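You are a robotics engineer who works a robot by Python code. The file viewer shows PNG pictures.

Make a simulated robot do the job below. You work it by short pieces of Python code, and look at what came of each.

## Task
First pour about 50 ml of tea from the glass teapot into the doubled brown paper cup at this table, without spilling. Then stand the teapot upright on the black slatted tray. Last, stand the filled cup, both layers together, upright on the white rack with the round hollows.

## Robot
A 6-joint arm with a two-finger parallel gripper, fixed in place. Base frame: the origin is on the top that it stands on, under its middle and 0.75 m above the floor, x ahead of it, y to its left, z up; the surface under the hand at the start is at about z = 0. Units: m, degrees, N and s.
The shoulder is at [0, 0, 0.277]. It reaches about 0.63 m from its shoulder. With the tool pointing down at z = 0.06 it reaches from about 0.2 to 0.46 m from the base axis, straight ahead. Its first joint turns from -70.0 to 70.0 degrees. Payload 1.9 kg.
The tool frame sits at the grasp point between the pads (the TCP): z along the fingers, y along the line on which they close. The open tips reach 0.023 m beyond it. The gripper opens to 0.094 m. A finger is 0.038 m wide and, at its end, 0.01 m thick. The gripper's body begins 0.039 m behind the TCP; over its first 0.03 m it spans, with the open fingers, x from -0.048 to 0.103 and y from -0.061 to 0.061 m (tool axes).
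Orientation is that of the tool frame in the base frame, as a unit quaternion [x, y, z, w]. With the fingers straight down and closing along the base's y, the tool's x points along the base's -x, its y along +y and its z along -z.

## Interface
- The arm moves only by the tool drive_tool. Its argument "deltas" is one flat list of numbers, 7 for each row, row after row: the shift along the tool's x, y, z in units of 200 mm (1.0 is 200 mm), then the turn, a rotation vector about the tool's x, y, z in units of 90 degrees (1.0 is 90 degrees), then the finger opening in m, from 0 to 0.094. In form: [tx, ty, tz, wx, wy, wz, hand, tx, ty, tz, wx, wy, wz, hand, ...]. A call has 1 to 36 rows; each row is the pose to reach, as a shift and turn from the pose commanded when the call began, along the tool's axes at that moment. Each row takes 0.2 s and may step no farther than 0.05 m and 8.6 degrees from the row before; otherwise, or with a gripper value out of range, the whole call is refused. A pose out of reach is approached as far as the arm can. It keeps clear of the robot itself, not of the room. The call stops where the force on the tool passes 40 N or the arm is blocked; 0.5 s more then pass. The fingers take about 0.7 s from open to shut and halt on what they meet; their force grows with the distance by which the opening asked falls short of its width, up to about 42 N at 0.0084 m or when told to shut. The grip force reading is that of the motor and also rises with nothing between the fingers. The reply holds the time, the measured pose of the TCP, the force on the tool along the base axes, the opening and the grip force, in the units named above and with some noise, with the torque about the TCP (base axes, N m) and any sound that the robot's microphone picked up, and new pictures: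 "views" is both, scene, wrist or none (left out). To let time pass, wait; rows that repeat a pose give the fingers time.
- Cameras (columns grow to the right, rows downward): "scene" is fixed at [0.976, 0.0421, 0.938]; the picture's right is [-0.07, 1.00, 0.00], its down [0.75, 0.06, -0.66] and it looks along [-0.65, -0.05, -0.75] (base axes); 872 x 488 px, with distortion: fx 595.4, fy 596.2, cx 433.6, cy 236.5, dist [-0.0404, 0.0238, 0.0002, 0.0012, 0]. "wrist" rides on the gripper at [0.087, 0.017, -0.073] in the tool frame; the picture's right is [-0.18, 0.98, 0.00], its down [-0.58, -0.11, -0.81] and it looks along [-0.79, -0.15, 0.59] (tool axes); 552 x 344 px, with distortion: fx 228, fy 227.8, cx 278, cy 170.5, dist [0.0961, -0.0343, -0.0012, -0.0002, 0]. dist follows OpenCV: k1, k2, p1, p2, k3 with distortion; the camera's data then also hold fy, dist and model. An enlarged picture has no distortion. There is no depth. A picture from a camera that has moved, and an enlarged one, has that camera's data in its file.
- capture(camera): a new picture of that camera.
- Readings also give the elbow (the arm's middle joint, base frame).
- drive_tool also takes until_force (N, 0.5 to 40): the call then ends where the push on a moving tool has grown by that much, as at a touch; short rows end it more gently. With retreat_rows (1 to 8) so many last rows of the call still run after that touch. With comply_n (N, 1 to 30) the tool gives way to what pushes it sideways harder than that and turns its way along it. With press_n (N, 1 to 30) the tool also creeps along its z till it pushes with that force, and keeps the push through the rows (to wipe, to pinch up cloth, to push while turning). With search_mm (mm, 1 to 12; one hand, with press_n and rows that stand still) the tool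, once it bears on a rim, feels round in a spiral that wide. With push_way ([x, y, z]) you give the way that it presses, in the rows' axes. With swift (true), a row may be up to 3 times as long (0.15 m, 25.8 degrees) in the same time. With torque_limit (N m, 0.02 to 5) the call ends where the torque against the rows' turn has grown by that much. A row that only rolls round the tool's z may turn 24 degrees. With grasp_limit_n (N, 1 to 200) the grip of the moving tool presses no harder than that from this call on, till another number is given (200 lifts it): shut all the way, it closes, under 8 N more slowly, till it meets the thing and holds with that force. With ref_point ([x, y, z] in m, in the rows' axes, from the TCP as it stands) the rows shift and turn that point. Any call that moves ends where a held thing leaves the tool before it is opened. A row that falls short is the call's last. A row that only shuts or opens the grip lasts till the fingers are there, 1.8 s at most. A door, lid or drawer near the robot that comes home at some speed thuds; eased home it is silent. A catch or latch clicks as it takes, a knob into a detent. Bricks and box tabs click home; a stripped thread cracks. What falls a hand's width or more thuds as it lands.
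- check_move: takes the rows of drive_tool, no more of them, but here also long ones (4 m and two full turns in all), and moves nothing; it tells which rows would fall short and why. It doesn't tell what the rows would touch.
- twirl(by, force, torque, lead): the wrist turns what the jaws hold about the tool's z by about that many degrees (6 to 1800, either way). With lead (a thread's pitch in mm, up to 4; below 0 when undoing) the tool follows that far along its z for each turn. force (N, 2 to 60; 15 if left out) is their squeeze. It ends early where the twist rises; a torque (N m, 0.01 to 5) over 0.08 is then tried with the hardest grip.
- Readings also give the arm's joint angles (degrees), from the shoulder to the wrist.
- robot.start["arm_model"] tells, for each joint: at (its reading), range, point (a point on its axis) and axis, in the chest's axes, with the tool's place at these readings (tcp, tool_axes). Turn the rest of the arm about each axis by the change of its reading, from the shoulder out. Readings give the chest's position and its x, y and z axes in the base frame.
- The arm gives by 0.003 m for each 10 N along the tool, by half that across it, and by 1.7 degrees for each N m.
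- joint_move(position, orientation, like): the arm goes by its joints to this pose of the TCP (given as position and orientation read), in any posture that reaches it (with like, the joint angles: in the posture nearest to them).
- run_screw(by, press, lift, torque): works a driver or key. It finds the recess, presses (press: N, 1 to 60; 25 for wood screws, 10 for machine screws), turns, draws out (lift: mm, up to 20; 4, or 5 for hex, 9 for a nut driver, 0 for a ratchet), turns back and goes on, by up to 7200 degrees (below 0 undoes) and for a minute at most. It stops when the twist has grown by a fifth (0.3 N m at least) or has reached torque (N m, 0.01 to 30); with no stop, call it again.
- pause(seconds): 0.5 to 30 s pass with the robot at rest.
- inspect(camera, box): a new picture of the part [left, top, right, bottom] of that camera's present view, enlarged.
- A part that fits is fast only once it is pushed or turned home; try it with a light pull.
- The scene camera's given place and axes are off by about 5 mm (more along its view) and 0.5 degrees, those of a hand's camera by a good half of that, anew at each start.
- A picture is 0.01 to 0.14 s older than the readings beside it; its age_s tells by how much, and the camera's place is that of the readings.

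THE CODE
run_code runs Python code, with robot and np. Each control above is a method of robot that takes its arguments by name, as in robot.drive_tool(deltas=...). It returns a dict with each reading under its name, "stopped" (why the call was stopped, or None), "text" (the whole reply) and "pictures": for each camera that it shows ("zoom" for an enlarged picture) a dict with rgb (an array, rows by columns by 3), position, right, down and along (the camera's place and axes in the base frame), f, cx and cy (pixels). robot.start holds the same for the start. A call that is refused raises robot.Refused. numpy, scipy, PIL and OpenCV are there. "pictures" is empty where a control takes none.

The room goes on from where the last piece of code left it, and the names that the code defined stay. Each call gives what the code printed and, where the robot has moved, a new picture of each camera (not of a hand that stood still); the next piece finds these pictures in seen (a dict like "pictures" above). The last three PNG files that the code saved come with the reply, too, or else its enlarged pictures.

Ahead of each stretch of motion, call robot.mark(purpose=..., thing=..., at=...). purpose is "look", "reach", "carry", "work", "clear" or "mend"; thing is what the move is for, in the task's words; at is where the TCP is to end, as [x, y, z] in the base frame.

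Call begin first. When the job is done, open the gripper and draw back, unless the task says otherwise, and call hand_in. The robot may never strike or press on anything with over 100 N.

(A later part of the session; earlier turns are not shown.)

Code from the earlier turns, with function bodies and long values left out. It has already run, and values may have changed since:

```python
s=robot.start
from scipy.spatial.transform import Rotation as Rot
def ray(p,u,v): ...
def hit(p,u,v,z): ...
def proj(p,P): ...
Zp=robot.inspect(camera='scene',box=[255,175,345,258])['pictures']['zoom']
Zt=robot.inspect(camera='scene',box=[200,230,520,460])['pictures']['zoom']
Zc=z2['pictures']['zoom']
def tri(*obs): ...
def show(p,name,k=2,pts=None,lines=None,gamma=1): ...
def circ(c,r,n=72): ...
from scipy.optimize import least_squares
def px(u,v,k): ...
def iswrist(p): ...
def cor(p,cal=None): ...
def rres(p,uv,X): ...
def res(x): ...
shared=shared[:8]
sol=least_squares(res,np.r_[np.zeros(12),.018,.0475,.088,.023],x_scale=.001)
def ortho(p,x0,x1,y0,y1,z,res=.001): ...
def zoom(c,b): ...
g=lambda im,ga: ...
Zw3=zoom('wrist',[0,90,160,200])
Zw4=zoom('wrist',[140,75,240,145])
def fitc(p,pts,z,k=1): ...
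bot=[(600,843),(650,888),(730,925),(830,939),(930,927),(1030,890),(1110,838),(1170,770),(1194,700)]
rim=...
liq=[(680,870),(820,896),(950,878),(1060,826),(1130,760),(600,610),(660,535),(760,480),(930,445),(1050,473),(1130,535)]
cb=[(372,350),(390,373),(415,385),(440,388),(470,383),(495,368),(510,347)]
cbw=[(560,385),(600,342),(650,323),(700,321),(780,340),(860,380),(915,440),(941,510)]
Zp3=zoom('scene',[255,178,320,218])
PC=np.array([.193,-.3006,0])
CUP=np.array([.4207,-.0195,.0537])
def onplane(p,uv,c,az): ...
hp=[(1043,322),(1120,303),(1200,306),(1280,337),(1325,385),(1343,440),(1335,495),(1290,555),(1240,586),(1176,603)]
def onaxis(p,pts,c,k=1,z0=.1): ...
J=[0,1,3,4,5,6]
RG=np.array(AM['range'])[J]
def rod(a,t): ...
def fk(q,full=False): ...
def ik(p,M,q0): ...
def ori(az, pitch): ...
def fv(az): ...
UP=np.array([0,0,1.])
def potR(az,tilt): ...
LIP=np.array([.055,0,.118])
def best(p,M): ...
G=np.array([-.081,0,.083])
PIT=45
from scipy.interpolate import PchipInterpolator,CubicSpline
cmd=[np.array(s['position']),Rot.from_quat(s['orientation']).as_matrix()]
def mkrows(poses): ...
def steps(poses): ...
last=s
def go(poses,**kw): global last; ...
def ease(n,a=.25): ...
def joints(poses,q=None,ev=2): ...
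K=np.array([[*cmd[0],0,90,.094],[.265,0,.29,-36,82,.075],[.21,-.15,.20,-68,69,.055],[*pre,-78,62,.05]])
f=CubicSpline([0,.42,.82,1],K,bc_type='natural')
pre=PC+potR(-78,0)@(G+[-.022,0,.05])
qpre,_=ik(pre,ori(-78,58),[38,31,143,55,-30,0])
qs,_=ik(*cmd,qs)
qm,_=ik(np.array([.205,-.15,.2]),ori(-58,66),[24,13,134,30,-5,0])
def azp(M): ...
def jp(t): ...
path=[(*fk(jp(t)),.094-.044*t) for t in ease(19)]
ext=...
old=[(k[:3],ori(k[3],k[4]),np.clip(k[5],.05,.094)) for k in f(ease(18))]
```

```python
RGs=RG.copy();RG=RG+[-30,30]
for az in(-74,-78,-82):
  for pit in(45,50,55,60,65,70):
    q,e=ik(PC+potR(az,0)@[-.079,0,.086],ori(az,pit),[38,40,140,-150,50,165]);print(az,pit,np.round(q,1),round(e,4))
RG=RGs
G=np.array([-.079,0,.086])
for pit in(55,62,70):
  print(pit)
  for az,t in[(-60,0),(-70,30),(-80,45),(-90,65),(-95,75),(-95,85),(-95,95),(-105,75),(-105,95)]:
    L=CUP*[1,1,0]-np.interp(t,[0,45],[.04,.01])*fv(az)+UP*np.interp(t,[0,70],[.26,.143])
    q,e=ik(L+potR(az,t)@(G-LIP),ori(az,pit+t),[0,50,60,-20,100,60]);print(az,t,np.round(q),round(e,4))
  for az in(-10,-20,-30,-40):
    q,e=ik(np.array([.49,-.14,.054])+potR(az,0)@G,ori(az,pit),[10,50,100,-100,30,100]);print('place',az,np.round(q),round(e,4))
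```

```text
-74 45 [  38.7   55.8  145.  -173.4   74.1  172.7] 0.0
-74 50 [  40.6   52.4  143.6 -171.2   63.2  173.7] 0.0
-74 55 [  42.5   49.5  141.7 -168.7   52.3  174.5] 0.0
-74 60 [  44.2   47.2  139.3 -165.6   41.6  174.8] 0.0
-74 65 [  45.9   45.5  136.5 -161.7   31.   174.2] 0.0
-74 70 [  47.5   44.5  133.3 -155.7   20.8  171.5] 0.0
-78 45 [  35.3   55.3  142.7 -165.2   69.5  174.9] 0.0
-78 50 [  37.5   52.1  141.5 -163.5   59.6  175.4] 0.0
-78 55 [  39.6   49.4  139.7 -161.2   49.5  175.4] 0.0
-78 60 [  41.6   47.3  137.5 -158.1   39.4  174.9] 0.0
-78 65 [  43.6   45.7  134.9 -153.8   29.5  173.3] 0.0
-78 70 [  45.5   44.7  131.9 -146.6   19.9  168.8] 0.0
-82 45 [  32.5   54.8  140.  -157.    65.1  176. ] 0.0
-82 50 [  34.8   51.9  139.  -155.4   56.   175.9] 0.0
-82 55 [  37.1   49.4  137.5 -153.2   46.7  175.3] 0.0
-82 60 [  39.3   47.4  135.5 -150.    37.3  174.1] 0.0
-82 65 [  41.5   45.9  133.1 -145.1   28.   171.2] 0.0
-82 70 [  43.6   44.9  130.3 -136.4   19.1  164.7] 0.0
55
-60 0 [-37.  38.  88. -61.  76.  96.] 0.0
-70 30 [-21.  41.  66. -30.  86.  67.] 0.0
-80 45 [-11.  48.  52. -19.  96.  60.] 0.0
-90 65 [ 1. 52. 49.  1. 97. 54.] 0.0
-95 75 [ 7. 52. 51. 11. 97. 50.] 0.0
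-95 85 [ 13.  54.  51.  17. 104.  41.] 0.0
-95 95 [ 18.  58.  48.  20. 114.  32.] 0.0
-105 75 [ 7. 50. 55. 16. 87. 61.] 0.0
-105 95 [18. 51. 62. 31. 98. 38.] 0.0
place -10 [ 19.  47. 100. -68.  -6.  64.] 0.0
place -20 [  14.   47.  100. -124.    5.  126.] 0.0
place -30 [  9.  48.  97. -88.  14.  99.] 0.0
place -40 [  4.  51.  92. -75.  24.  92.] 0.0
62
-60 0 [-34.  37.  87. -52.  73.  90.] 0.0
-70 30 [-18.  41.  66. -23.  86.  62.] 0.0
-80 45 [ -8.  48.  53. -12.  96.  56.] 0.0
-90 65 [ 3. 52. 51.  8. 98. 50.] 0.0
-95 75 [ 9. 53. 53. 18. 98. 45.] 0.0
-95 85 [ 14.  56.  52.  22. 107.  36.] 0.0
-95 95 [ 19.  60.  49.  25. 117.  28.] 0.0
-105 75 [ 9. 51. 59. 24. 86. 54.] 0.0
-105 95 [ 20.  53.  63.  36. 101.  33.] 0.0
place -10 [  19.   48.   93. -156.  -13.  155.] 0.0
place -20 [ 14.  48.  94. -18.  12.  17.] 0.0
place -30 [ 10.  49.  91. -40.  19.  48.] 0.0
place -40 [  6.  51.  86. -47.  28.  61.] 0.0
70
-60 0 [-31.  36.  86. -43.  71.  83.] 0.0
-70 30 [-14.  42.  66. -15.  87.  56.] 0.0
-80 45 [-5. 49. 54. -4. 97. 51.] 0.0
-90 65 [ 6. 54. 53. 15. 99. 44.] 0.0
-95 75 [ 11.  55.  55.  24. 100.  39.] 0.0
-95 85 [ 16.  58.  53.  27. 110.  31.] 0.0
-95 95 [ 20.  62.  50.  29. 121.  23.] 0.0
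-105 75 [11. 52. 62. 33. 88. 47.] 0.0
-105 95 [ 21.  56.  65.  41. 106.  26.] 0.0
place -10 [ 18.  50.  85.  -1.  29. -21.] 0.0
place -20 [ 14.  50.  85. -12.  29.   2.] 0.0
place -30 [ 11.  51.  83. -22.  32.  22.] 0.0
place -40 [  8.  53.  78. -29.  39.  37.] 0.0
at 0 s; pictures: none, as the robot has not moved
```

```python
G=np.array([-.079,0,.086]);PIT=65
pre=PC+potR(-78,0)@(G+[-.018,0,.05])
qpre,e=ik(pre,ori(-78,63),[38,31,143,-140,28,164]);print(qpre,e)
K=np.array([[*cmd[0],0,90,.094],[.265,0,.29,-40,83,.075],[.215,-.15,.20,-71,69,.055],[*pre,-78,63,.05]])
f=CubicSpline([0,.42,.8,1],K,bc_type='natural')
ts=ease(22);ts=ts+.22*ts*(1-ts)*(.5+ts)
path=[(k[:3],ori(k[3],k[4]),np.clip(k[5],.05,.094)) for k in f(ts)]
print(steps(path));joints(path,ev=1);print(robot.check_move(deltas=mkrows(path))['text'])
for pit in(60,65,68,70):
  for lean in(-6,-3,0,3,6):
    q,e=ik(PC+potR(-78,0)@G,ori(-78,pit)@Rot.from_euler('x',lean,degrees=True).as_matrix(),qpre);print(pit,lean,np.round(q,1),round(e,4))
```

```text
[  39.9296   32.0042  141.3212 -138.4141   25.5723  162.5448] 3.3822183638750427e-13
(np.float64(0.03084170287385404), np.float64(6.44400188726827))
0 [0.257 0.188 0.341] [-36.  21.  76. -31.  99.   6.] 0.0
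1 [0.258 0.18  0.339] [-35.  20.  78. -30.  98.   7.] 0.0
2 [0.26  0.164 0.336] [-32.  18.  82. -29.  95.   9.] 0.0
3 [0.263 0.141 0.331] [-29.  16.  87. -28.  91.  12.] 0.0
4 [0.265 0.113 0.324] [-24.  13.  93. -26.  87.  15.] 0.0
5 [0.267 0.083 0.317] [-18.  11.  98. -25.  82.  18.] 0.0
6 [0.268 0.053 0.308] [-13.  10. 102. -25.  77.  21.] 0.0
7 [0.267 0.024 0.299] [ -8.   9. 106. -24.  72.  24.] 0.0
8 [ 0.264 -0.004  0.288] [ -2.   8. 111. -24.  66.  28.] 0.0
9 [ 0.26  -0.032  0.276] [  3.   8. 115. -24.  60.  33.] 0.0
10 [ 0.254 -0.059  0.263] [  8.   8. 119. -26.  53.  39.] 0.0
11 [ 0.246 -0.084  0.249] [ 12.   9. 123. -28.  46.  45.] 0.0
12 [ 0.237 -0.107  0.235] [ 17.  10. 127. -32.  39.  54.] 0.0
13 [ 0.228 -0.127  0.219] [ 21.  12. 130. -38.  32.  64.] 0.0
14 [ 0.217 -0.146  0.204] [ 25.  15. 133. -48.  26.  77.] 0.0
15 [ 0.207 -0.162  0.188] [ 28.  18. 136. -65.  21.  95.] 0.0
16 [ 0.197 -0.176  0.172] [ 32.  22. 138. -88.  19. 118.] 0.0
17 [ 0.188 -0.188  0.158] [  35.   26.  140. -111.   20.  140.] 0.0
18 [ 0.18  -0.197  0.147] [  37.   29.  141. -126.   22.  153.] 0.0
19 [ 0.176 -0.202  0.14 ] [  39.   31.  141. -134.   24.  159.] 0.0
20 [ 0.173 -0.205  0.137] [  40.   32.  141. -138.   25.  162.] 0.0
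21 [ 0.173 -0.206  0.136] [  40.   32.  141. -138.   26.  163.] 0.0
every row is in reach
60 -6 [  42.5   46.2  136.6 -158.    36.7  172. ] 0.0166
60 -3 [  41.8   46.6  136.6 -156.1   37.2  172. ] 0.01
60 0 [  41.1   47.   136.7 -154.3   38.   172. ] 0.0036
60 3 [  39.8   47.4  136.  -149.3   37.9  169.5] 0.0
60 6 [  38.1   47.7  134.3 -140.2   36.9  163.2] 0.0
65 -6 [  44.6   44.7  133.9 -154.1   26.4  172. ] 0.0148
65 -3 [  44.    45.2  134.3 -153.2   27.7  172. ] 0.0079
65 0 [  43.4   45.6  134.6 -152.2   29.1  172. ] 0.0011
65 3 [  41.8   45.9  133.4 -143.    28.6  165.2] 0.0
65 6 [  40.1   46.3  131.8 -132.    28.4  156.4] 0.0
68 -6 [  46.    44.2  132.3 -152.2   20.6  172. ] 0.0133
68 -3 [  45.4   44.6  132.8 -151.7   22.3  172. ] 0.0063
68 0 [  44.7   45.   133.1 -150.    23.7  171.1] 0.0
68 3 [  43.    45.3  131.7 -137.2   23.2  160.7] 0.0
68 6 [  41.3   45.7  130.1 -124.6   23.6  149.8] 0.0
70 -6 [  46.9   43.9  131.2 -151.1   17.   172. ] 0.0121
70 -3 [  46.4   44.3  131.8 -150.8   18.8  172. ] 0.0051
70 0 [  45.5   44.7  131.9 -146.6   19.9  168.8] 0.0
70 3 [  43.7   45.   130.4 -131.9   19.8  156.2] 0.0
70 6 [  42.1   45.4  128.9 -118.    20.8  143.7] 0.0
at 0 s; pictures: scene, wrist
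```

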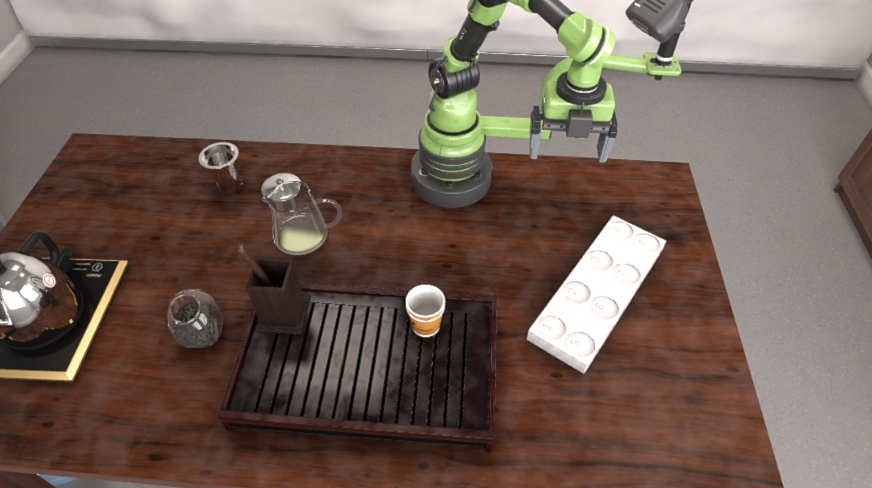

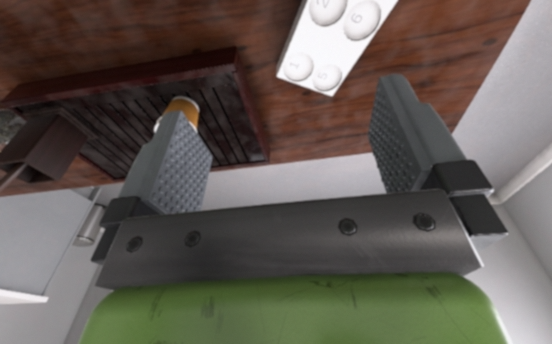

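```python
robot.mark(purpose='reach',thing='glass teapot',at=[float(v) for v in PC+potR(-78,0)@G])
r=go(path,views='both');r1=r
W1=r['pictures']['wrist']
Zq=zoom('wrist',[130,0,420,215]);show(Zq,'a.png',k=3)
Zg1=zoom('scene',[245,100,395,260]);show(Zg1,'b.png',k=2)
```

```text
time_s: 4.8
position: [0.1719, -0.2051, 0.1367]
orientation: [0.612, 0.756, -0.146, 0.18]
force: [-0.4, -0.4, 0.1]
moment: [-0.01, -0.04, -0.03]
width: 0.0507
gripper_force: 0.2
joint angles: [40.0, 31.6, 0.0, 141.5, -137.4, 25.2, 161.8]
elbow: [0.1156, -0.1003, 0.4835]
joints allow a turn about the tool's z of: [10.0, -330.0]
chest position: [-0.0003, -0.0001, 0.2758]
chest axes: [[1.0, 0.0, 0.0], [0.0, 1.0, 0.0], [0.0, 0.0, 1.0]]
err [-0.0009  0.0006  0.0007] [0.1855 0.0648 0.0121]
at 5 s; pictures: scene, wrist, a.png, b.png
```

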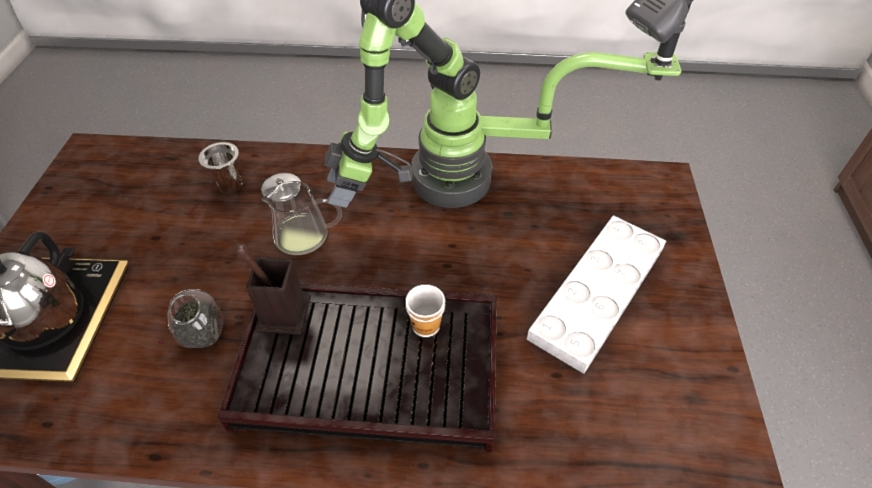

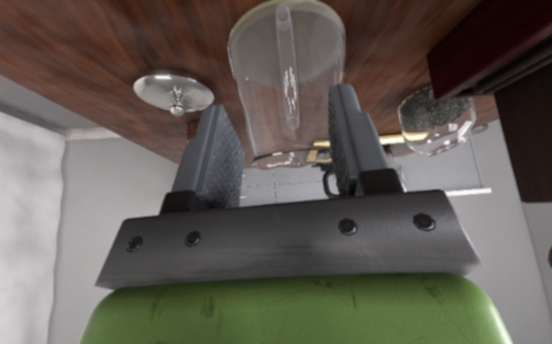

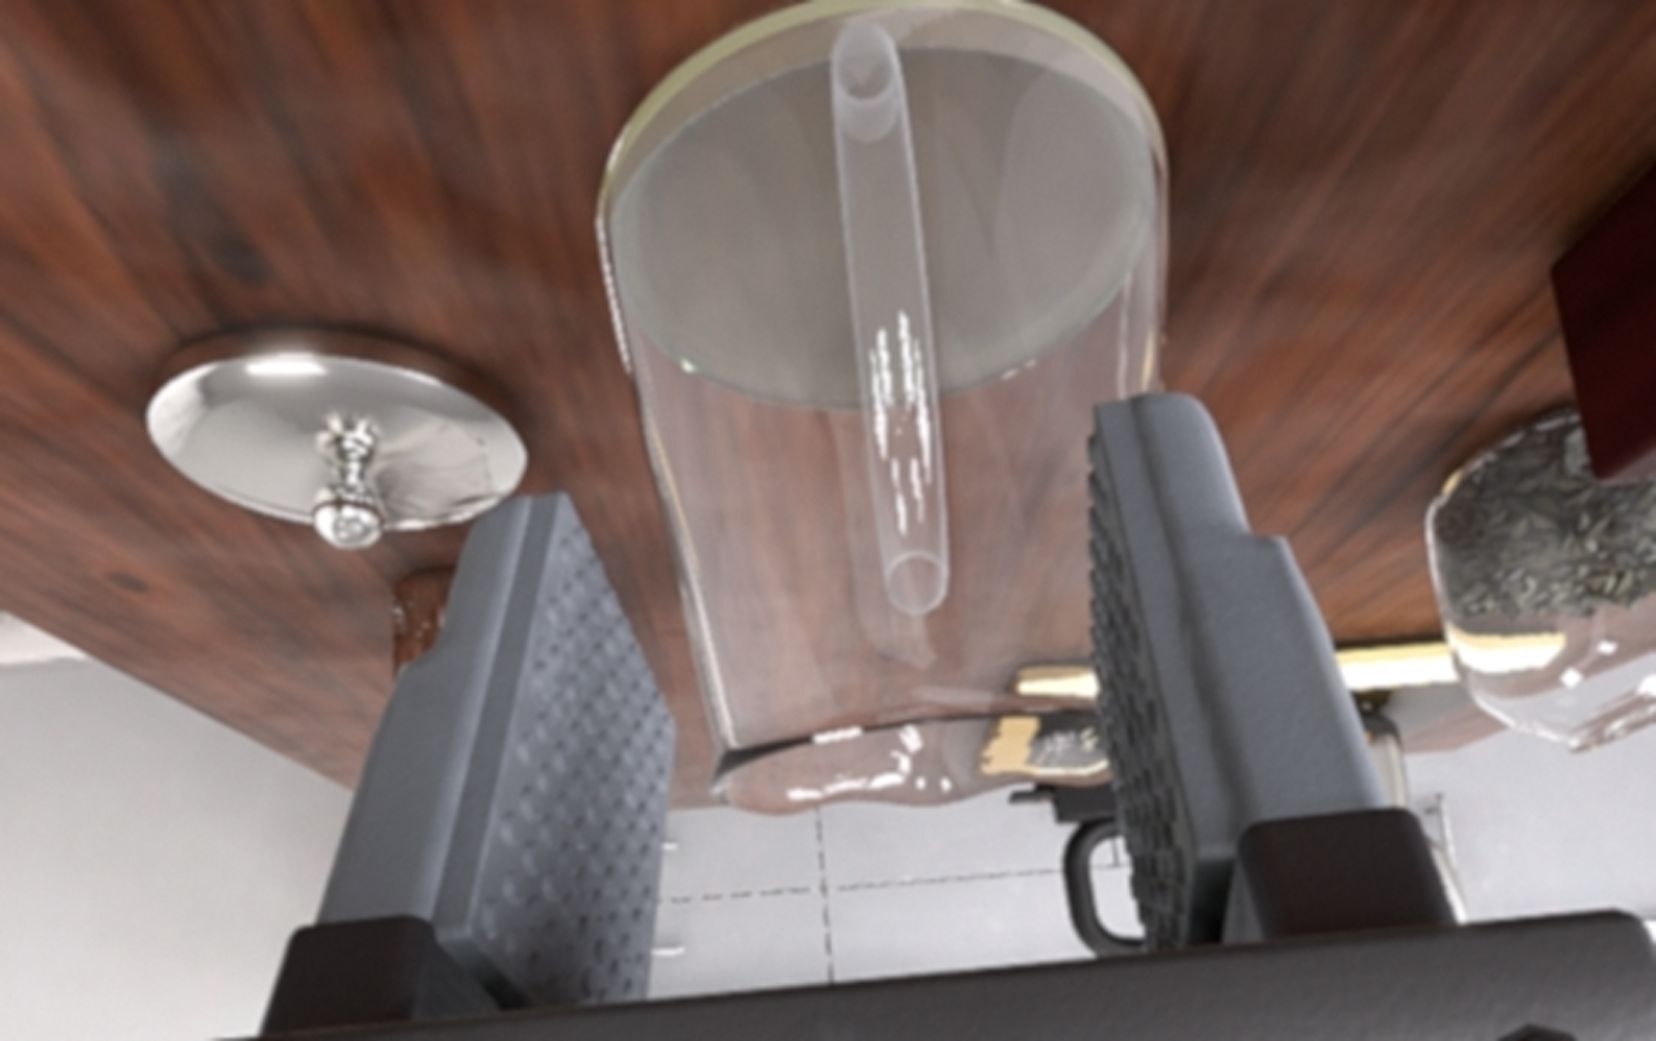

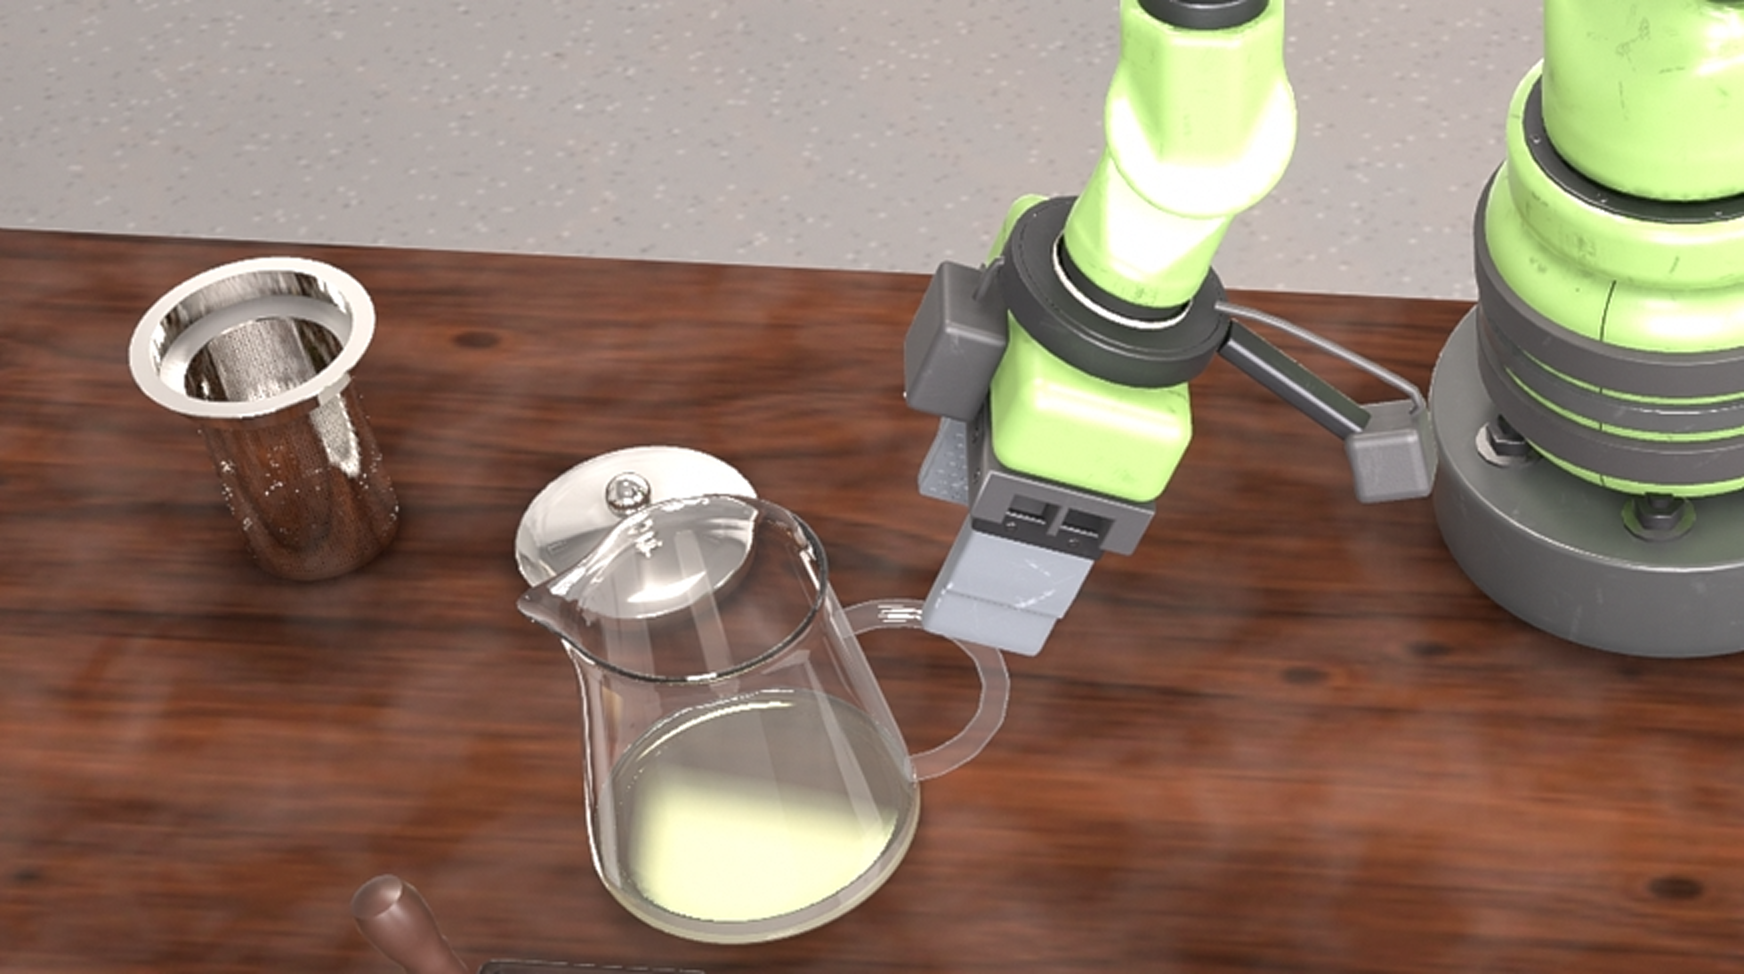

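```python
shared+=[[(Zq,*px(915,583,3)),(Zp,*px(1041,322,2))],[(Zq,*px(866,116,3)),(Zp,*px(1174,602,2))],[(Zq,*px(348,517,3)),(Zp,*px(633,72,2))],
 [(Zw3,*px(715,193,3)),(Zt,*px(680,307,2))],[(Zq,*px(126,582,3)),(Zg1,*px(477,340,2))]]
for ob in shared[8:]: print(*tri(*[(cor(p),u,v) for p,u,v in ob]))
onTable=[0,7,12]
sol=least_squares(res,sol.x,x_scale=.001,loss='soft_l1')
CAL=sol.x[:12];print(sol.x);print(np.round(sol.fun,1))
for ob in shared: print(*tri(*[(cor(p),u,v) for p,u,v in ob]))
liqw=[(612,230),(640,160),(720,85),(800,54),(960,50),(1060,78),(1130,140),(1148,200),(1110,290),(1030,360),(830,409),(740,395),(660,340)]
for z in(.012,.014,.016):print('liq',z,*fitc(Zp,liq,z,2),*fitc(Zq,liqw,z,3))
botw=[(600,200),(625,130),(690,60),(780,8),(1050,17),(1120,70),(1160,135)]
for z in(.003,.006,.009):print('bot',z,*fitc(Zp,bot,z,2),*fitc(Zq,botw,z,3))
# handle: scene rays onto the plane of the wrist camera's centre line
o,d1=ray(cor(Zq),*px(868,80,3));_,d2=ray(cor(Zq),*px(912,540,3));n=np.cross(d1,d2)
H=[]
for u,v in hp:
    a,d=ray(cor(Zp),*px(u,v,2));H.append(a+d*((o-a)@n)/(d@n))
H=np.array(H);print(H)
print('cupbot',fitc(Zc,cb,.0535),fitc(Zw4,cbw,.0535,3))
```

```text
[ 0.1871 -0.2588  0.0976] [0.0001 0.0001]
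[ 0.1855 -0.2469  0.0268] [0.0003 0.0003]
[ 0.0598 -0.3752  0.0238] [0.0002 0.0002]
[ 0.3905 -0.2243  0.0527] [0.0002 0.0002]
[-0.0478 -0.4677 -0.0034] [0.0003 0.0003]
[-0.     -0.0026  0.0054 -0.0082 -0.0065 -0.001  -0.0023 -0.0007  0.002  -0.0019  0.0018  0.0049  0.0182  0.0477  0.0893  0.0233]
[-0.  -0.7  0.7 -1.2 -0.9 -0.1 -0.9 -0.3  0.5 -0.4  0.4  1.1  0.1  0.3  0.4  0.4  0.  -0.4 -0.   0.7 -0.1 -0.   0.1  0.  -0.7 -0.1  0.7 -0.  -0.1
  0.   0.1  0.  -0.3  0.   0.3  0.2 -0.3 -0.   0.3  0.   0.2  0.  -0.2  0.   0.4  0.1 -0.4  0.2 -0.6 -0.1  0.1  0.1  0.2  0.1 -0.2 -0.2 -0.2  0.
 -0.1 -0.  -0.1  0.  -0.  -0.  -0.   0.1 -0.1  0.  -0.2 -2.3 -0.9  0.8  1.2 -0.2 -0.1 -0.8 -1.1 -0.3  1.1  0.6 -0.2 -0.4  0.  -0.6  0.1 -0.4  0.6
 -0.2 -0.6 -0.6 -0.3 -0.3  0.1  1. ]
[0.4709 0.21   0.0007] [0.0003 0.0003]
[0.4044 0.1605 0.0331] [0.0001 0.0001]
[0.4644 0.2571 0.0343] [0.0005 0.0005]
[0.3906 0.0491 0.0544] [0.0001 0.0001]
[0.3908 0.0245 0.0546] [0.0002 0.0002]
[0.3944 0.2004 0.031 ] [0.0002 0.0002]
[0.3445 0.2991 0.0311] [0.0002 0.0002]
[ 0.4374  0.5184 -0.0006] [0.0003 0.0003]
[ 0.1869 -0.2585  0.0979] [0.0001 0.0001]
[ 0.1853 -0.2468  0.0273] [0.0002 0.0002]
[ 0.0599 -0.3748  0.0246] [0. 0.]
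[ 0.3908 -0.2239  0.054 ] [0. 0.]
[-0.0473 -0.467  -0.0023] [0.0001 0.0001]
liq 0.012 [ 0.1913 -0.3014  0.0524] 0.00044 [ 0.1924 -0.3037  0.0537] 0.00108
liq 0.014 [ 0.193  -0.3007  0.0523] 0.00044 [ 0.192  -0.3009  0.053 ] 0.00107
liq 0.016 [ 0.1947 -0.2999  0.0522] 0.00044 [ 0.1916 -0.2981  0.0523] 0.00105
bot 0.003 [ 0.1896 -0.3017  0.0558] 0.0002 [ 0.1934 -0.3053  0.0563] 0.00052
bot 0.006 [ 0.1921 -0.3006  0.0557] 0.0002 [ 0.1929 -0.3013  0.0552] 0.00051
bot 0.009 [ 0.1946 -0.2995  0.0555] 0.0002 [ 0.1923 -0.2973  0.0541] 0.0005
[[ 0.1871 -0.2581  0.0983]
 [ 0.1852 -0.245   0.1019]
 [ 0.1834 -0.2321  0.1004]
 [ 0.1817 -0.22    0.0921]
 [ 0.181  -0.2141  0.0801]
 [ 0.1809 -0.2127  0.0665]
 [ 0.1814 -0.2157  0.053 ]
 [ 0.1829 -0.2252  0.0384]
 [ 0.1843 -0.2347  0.0311]
 [ 0.1859 -0.2461  0.0275]]
cupbot (array([ 0.4203, -0.0196,  0.0239]), 0.00012) (array([ 0.4215, -0.0201,  0.0239]), 0.00014)
at 5 s; pictures: none, as the robot has not moved
```

```python
PC=np.array([.1925,-.3005,0]);AZ=-82.5;CUP=np.array([.4208,-.0197,.0543])
print('lip',onplane(Zp3,px(240,510,2),PC,AZ),'rim',onaxis(Zp,rim,PC,2))
G=np.array([-.079,0,.089]);PIT=60
Mg=ori(AZ,PIT)@Rot.from_euler('x',2,degrees=True).as_matrix();Pg=PC+potR(AZ,0)@G
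def line(p1,M1,w0,w1,n,p0=None,M0=None,a=.35):
    p0=cmd[0] if p0 is None else p0;M0=cmd[1] if M0 is None else M0
    rv=Rot.from_matrix(M0.T@M1).as_rotvec()
    return [(p0+(p1-p0)*t,M0@Rot.from_rotvec(rv*t).as_matrix(),w0+(w1-w0)*t) for t in ease(n,a)]
path=line(Pg+[.0006,0,0],Mg,.05,.03,7)
print(steps(path));joints(path,ev=1);print(robot.check_move(deltas=mkrows(path))['text'])
pad=lambda P,M,y:P+(M@np.array([[.0185,y,.023],[-.0185,y,.023],[-.0185,y,-.025],[.0185,y,-.025],[.0185,y,.023]]).T).T
show(cor(Zp),'a.png',lines=[pad(Pg,Mg,0)])
```

```text
lip [0.057  0.1133] rim (array([0.118 , 0.0406]), 0.0002)
(np.float64(0.010521841439734031), np.float64(1.3400790074735869))
0 [ 0.173 -0.206  0.134] [  40.   33.  141. -139.   26.  163.] 0.0
1 [ 0.175 -0.209  0.127] [  40.   35.  140. -140.   28.  165.] 0.0
2 [ 0.177 -0.212  0.117] [  39.   38.  139. -141.   30.  166.] 0.0
3 [ 0.179 -0.216  0.108] [  39.   41.  137. -142.   32.  167.] 0.0
4 [ 0.181 -0.219  0.098] [  38.   44.  136. -142.   34.  168.] 0.0
5 [ 0.182 -0.222  0.091] [  38.   46.  135. -142.   35.  169.] 0.0
6 [ 0.183 -0.222  0.089] [  38.   47.  134. -142.   36.  169.] 0.0
every row is in reach
at 5 s; pictures: scene, wrist, a.png
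```

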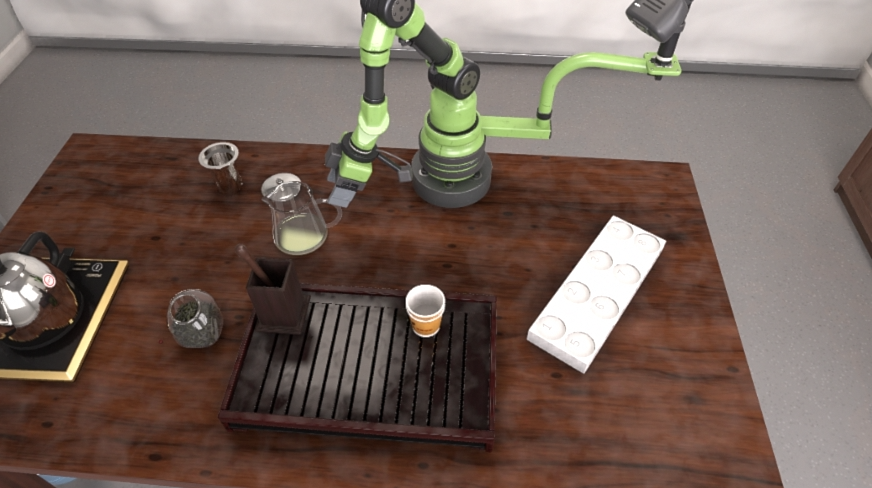

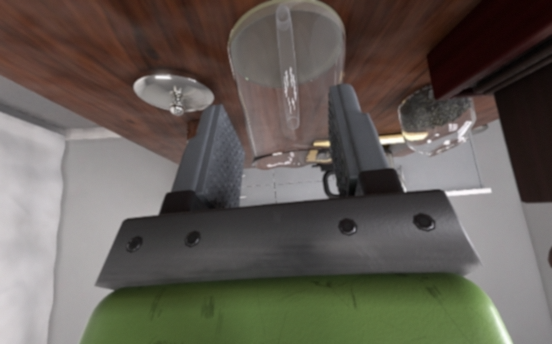

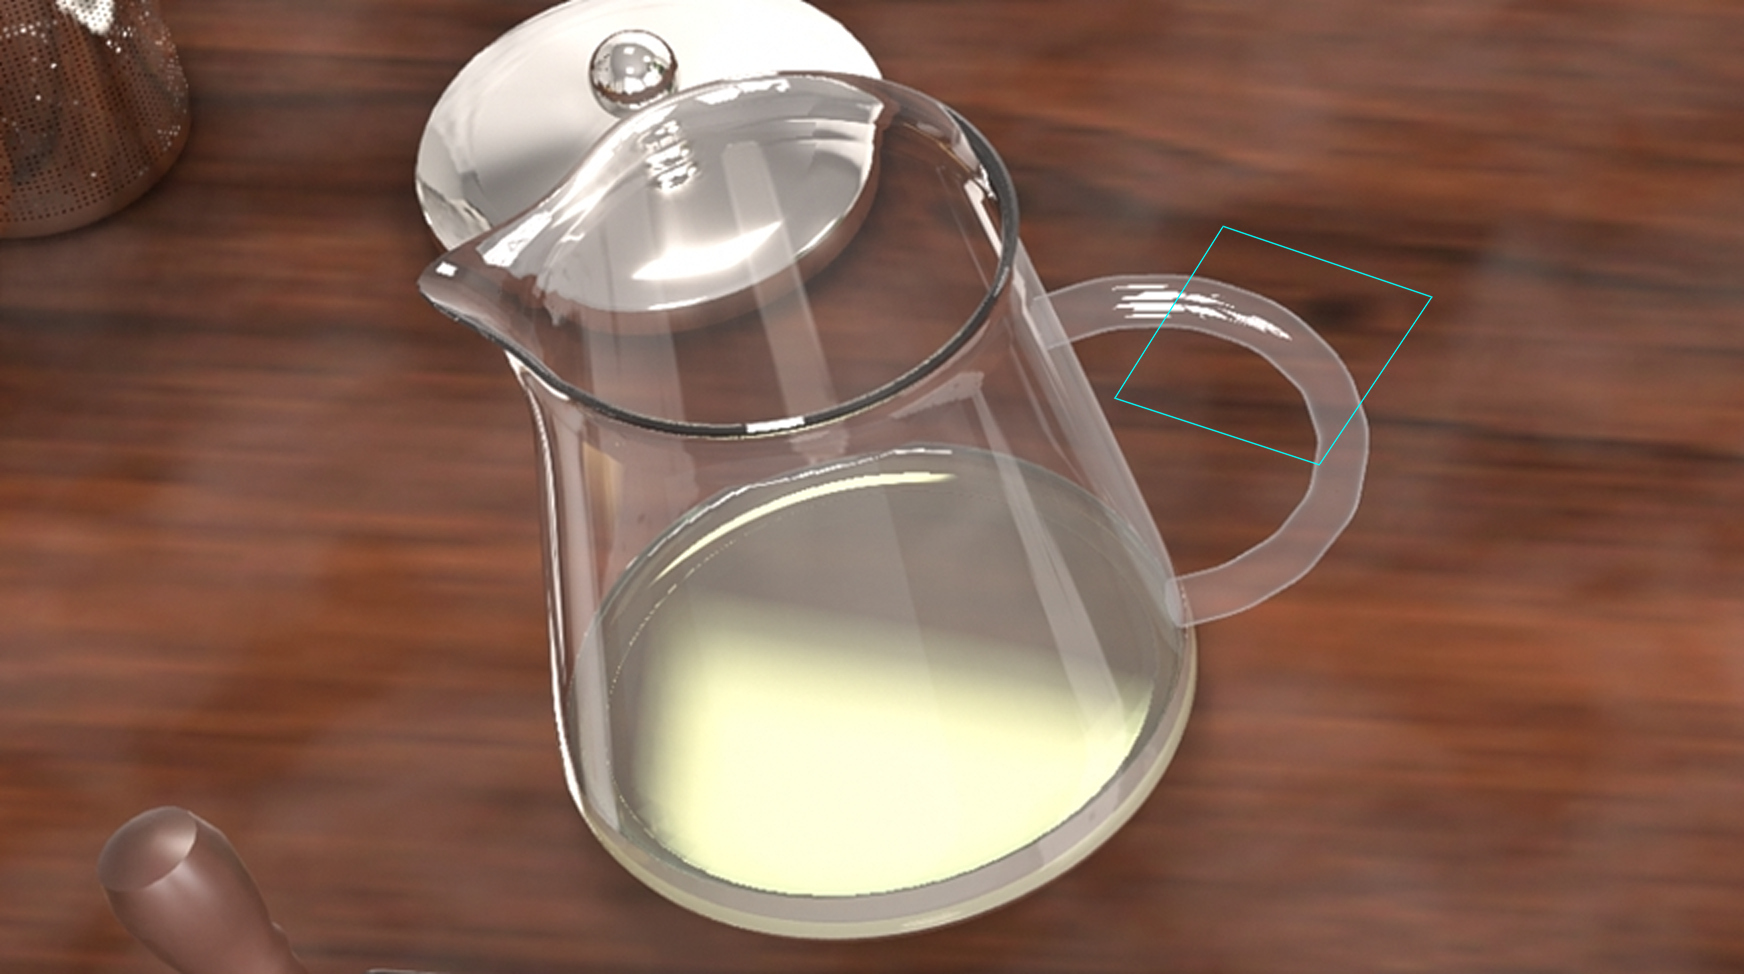

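```python
robot.mark(purpose='reach',thing='glass teapot',at=[float(v) for v in Pg])
path2=path+[(path[-1][0],Mg,0.0)]*2
r=go(path2,views='both');r2=r
Zq2=zoom('wrist',[130,0,420,215]);show(Zq2,'a.png',k=3)
Zg2=zoom('scene',[245,150,395,260])
def potlines(P,M):
    T=lambda X:P+(M@np.array(X).T).T
    return [T(circ([0,0,.118],.0406)),T(circ([0,0,.0065],.0555)),T([[.0406,0,.118],[.057,0,.1133]]),T(HL)]
HL=(potR(AZ,0).T@(H-PC).T).T
show(cor(Zg2),'b.png',k=2,lines=potlines(PC,potR(AZ,0)));show(cor(Zq2),'a.png',k=3,lines=potlines(PC,potR(AZ,0)))
```

```text
time_s: 7.3
position: [0.1834, -0.223, 0.0904]
orientation: [0.64, 0.723, -0.18, 0.186]
force: [-0.4, -0.3, -0.4]
mean force: [0.14, 0.11, 0.42]
moment: [-0.01, -0.15, -0.02]
width: 0.0086
gripper_force: 41.9
joint angles: [38.3, 46.3, 0.0, 134.5, -142.7, 35.4, 169.4]
elbow: [0.157, -0.1277, 0.4412]
joints allow a turn about the tool's z of: [0.0, -340.0]
chest position: [-0.0003, -0.0001, 0.2758]
chest axes: [[1.0, 0.0, 0.0], [0.0, 1.0, 0.0], [0.0, 0.0, 1.0]]
err [ 0.0006 -0.0008  0.0014] [ 0.0795 -0.4529  0.1281]
at 7 s; pictures: scene, wrist, b.png, a.png
```

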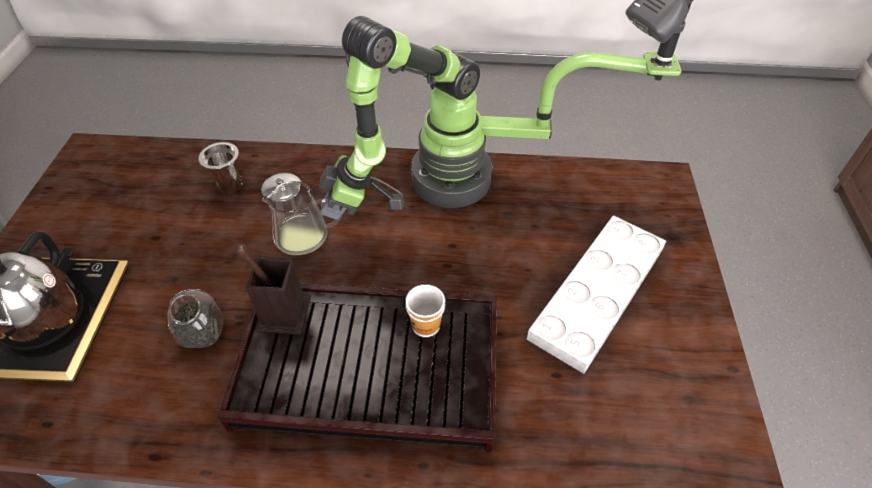

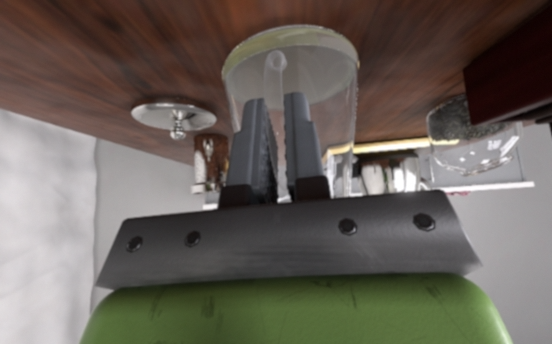

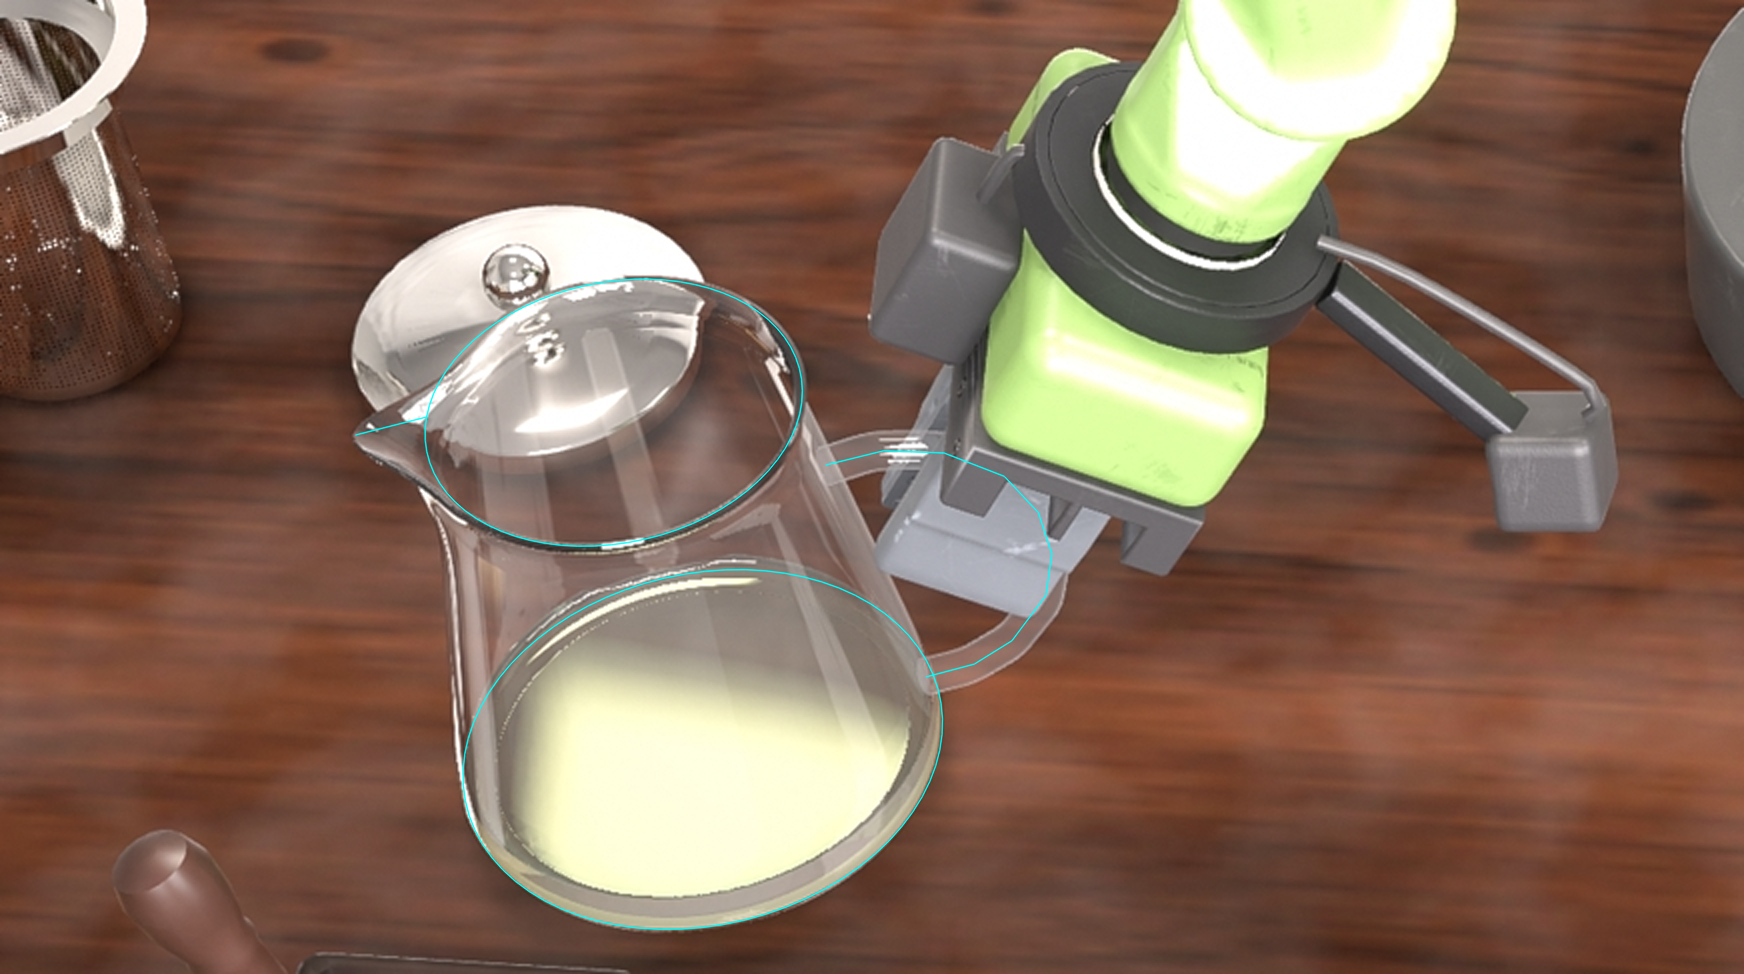

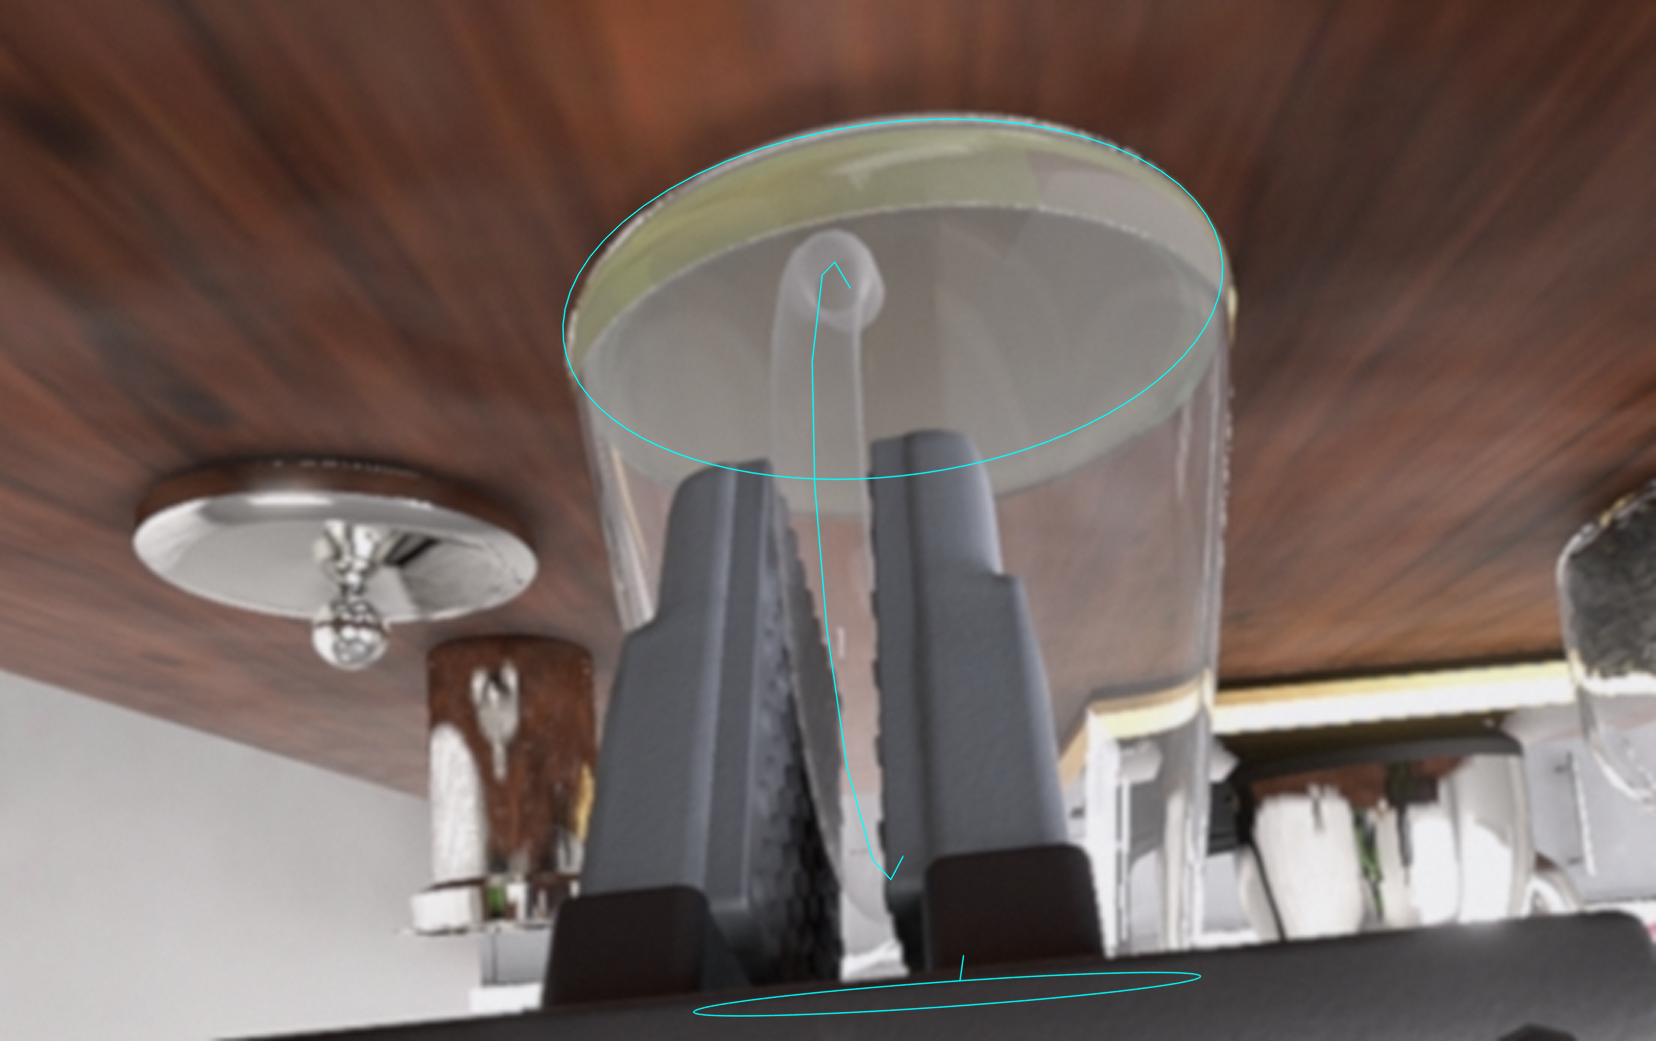

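```python
G=np.array([-.0783,0,.0904]);Rtp=ori(AZ,60).T@potR(AZ,0)   # pot axes in tool axes
def tool_for(P,M): return P+M@G, M@Rtp.T
def pot_now(r):
    M=Rot.from_quat(r['orientation']).as_matrix()@Rtp;return np.array(r['position'])-M@G,M
p1,M1=tool_for(PC+[.022,.004,.045],potR(AZ,0))
path=line(p1,M1,0,0,7)
path=[(np.r_[cmd[0][:2]+(p1-cmd[0])[:2]*t**1.7,p[2]],M,w) for (p,M,w),t in zip(path,ease(7,.35))]
joints(path,ev=1);c=robot.check_move(deltas=mkrows(path))['text'];print(c)
if 'every row' in c:
    robot.mark(purpose='carry',thing='glass teapot',at=[float(v) for v in p1])
    r=go(path,views='both');r3=r
    Zq3=zoom('wrist',[130,0,420,215]);Zg3=zoom('scene',[235,140,395,260])
    show(cor(Zg3),'b.png',k=2,lines=potlines(*pot_now(r)));show(cor(Zq3),'a.png',k=3,lines=potlines(*pot_now(r)))
```

```text
0 [ 0.183 -0.222  0.091] [  38.   46.  134. -141.   35.  168.] 0.0
1 [ 0.184 -0.222  0.098] [  38.   44.  135. -140.   34.  167.] 0.0
2 [ 0.187 -0.221  0.107] [  38.   42.  135. -136.   32.  164.] 0.0
3 [ 0.192 -0.221  0.117] [  37.   40.  134. -131.   30.  161.] 0.0
4 [ 0.198 -0.22   0.127] [  36.   37.  133. -125.   28.  156.] 0.0
5 [ 0.203 -0.219  0.134] [  35.   36.  132. -120.   27.  151.] 0.0
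6 [ 0.204 -0.219  0.135] [  35.   36.  132. -119.   27.  150.] 0.0
every row is in reach
time_s: 9.5
position: [0.2029, -0.218, 0.1343]
orientation: [0.636, 0.726, -0.171, 0.196]
force: [-0.1, -0.1, -2.9]
moment: [0.28, 0.01, 0.02]
width: 0.0085
gripper_force: 41.7
joint angles: [35.3, 35.5, 0.0, 132.8, -120.5, 27.3, 151.5]
elbow: [0.1387, -0.1016, 0.4746]
joints allow a turn about the tool's z of: [20.0, -320.0]
chest position: [-0.0003, -0.0001, 0.2758]
chest axes: [[1.0, 0.0, 0.0], [0.0, 1.0, 0.0], [0.0, 0.0, 1.0]]
err [-0.0014  0.0009 -0.0011] [-0.1559 -0.0796  0.0768]
at 10 s; pictures: scene, wrist, b.png, a.png
```

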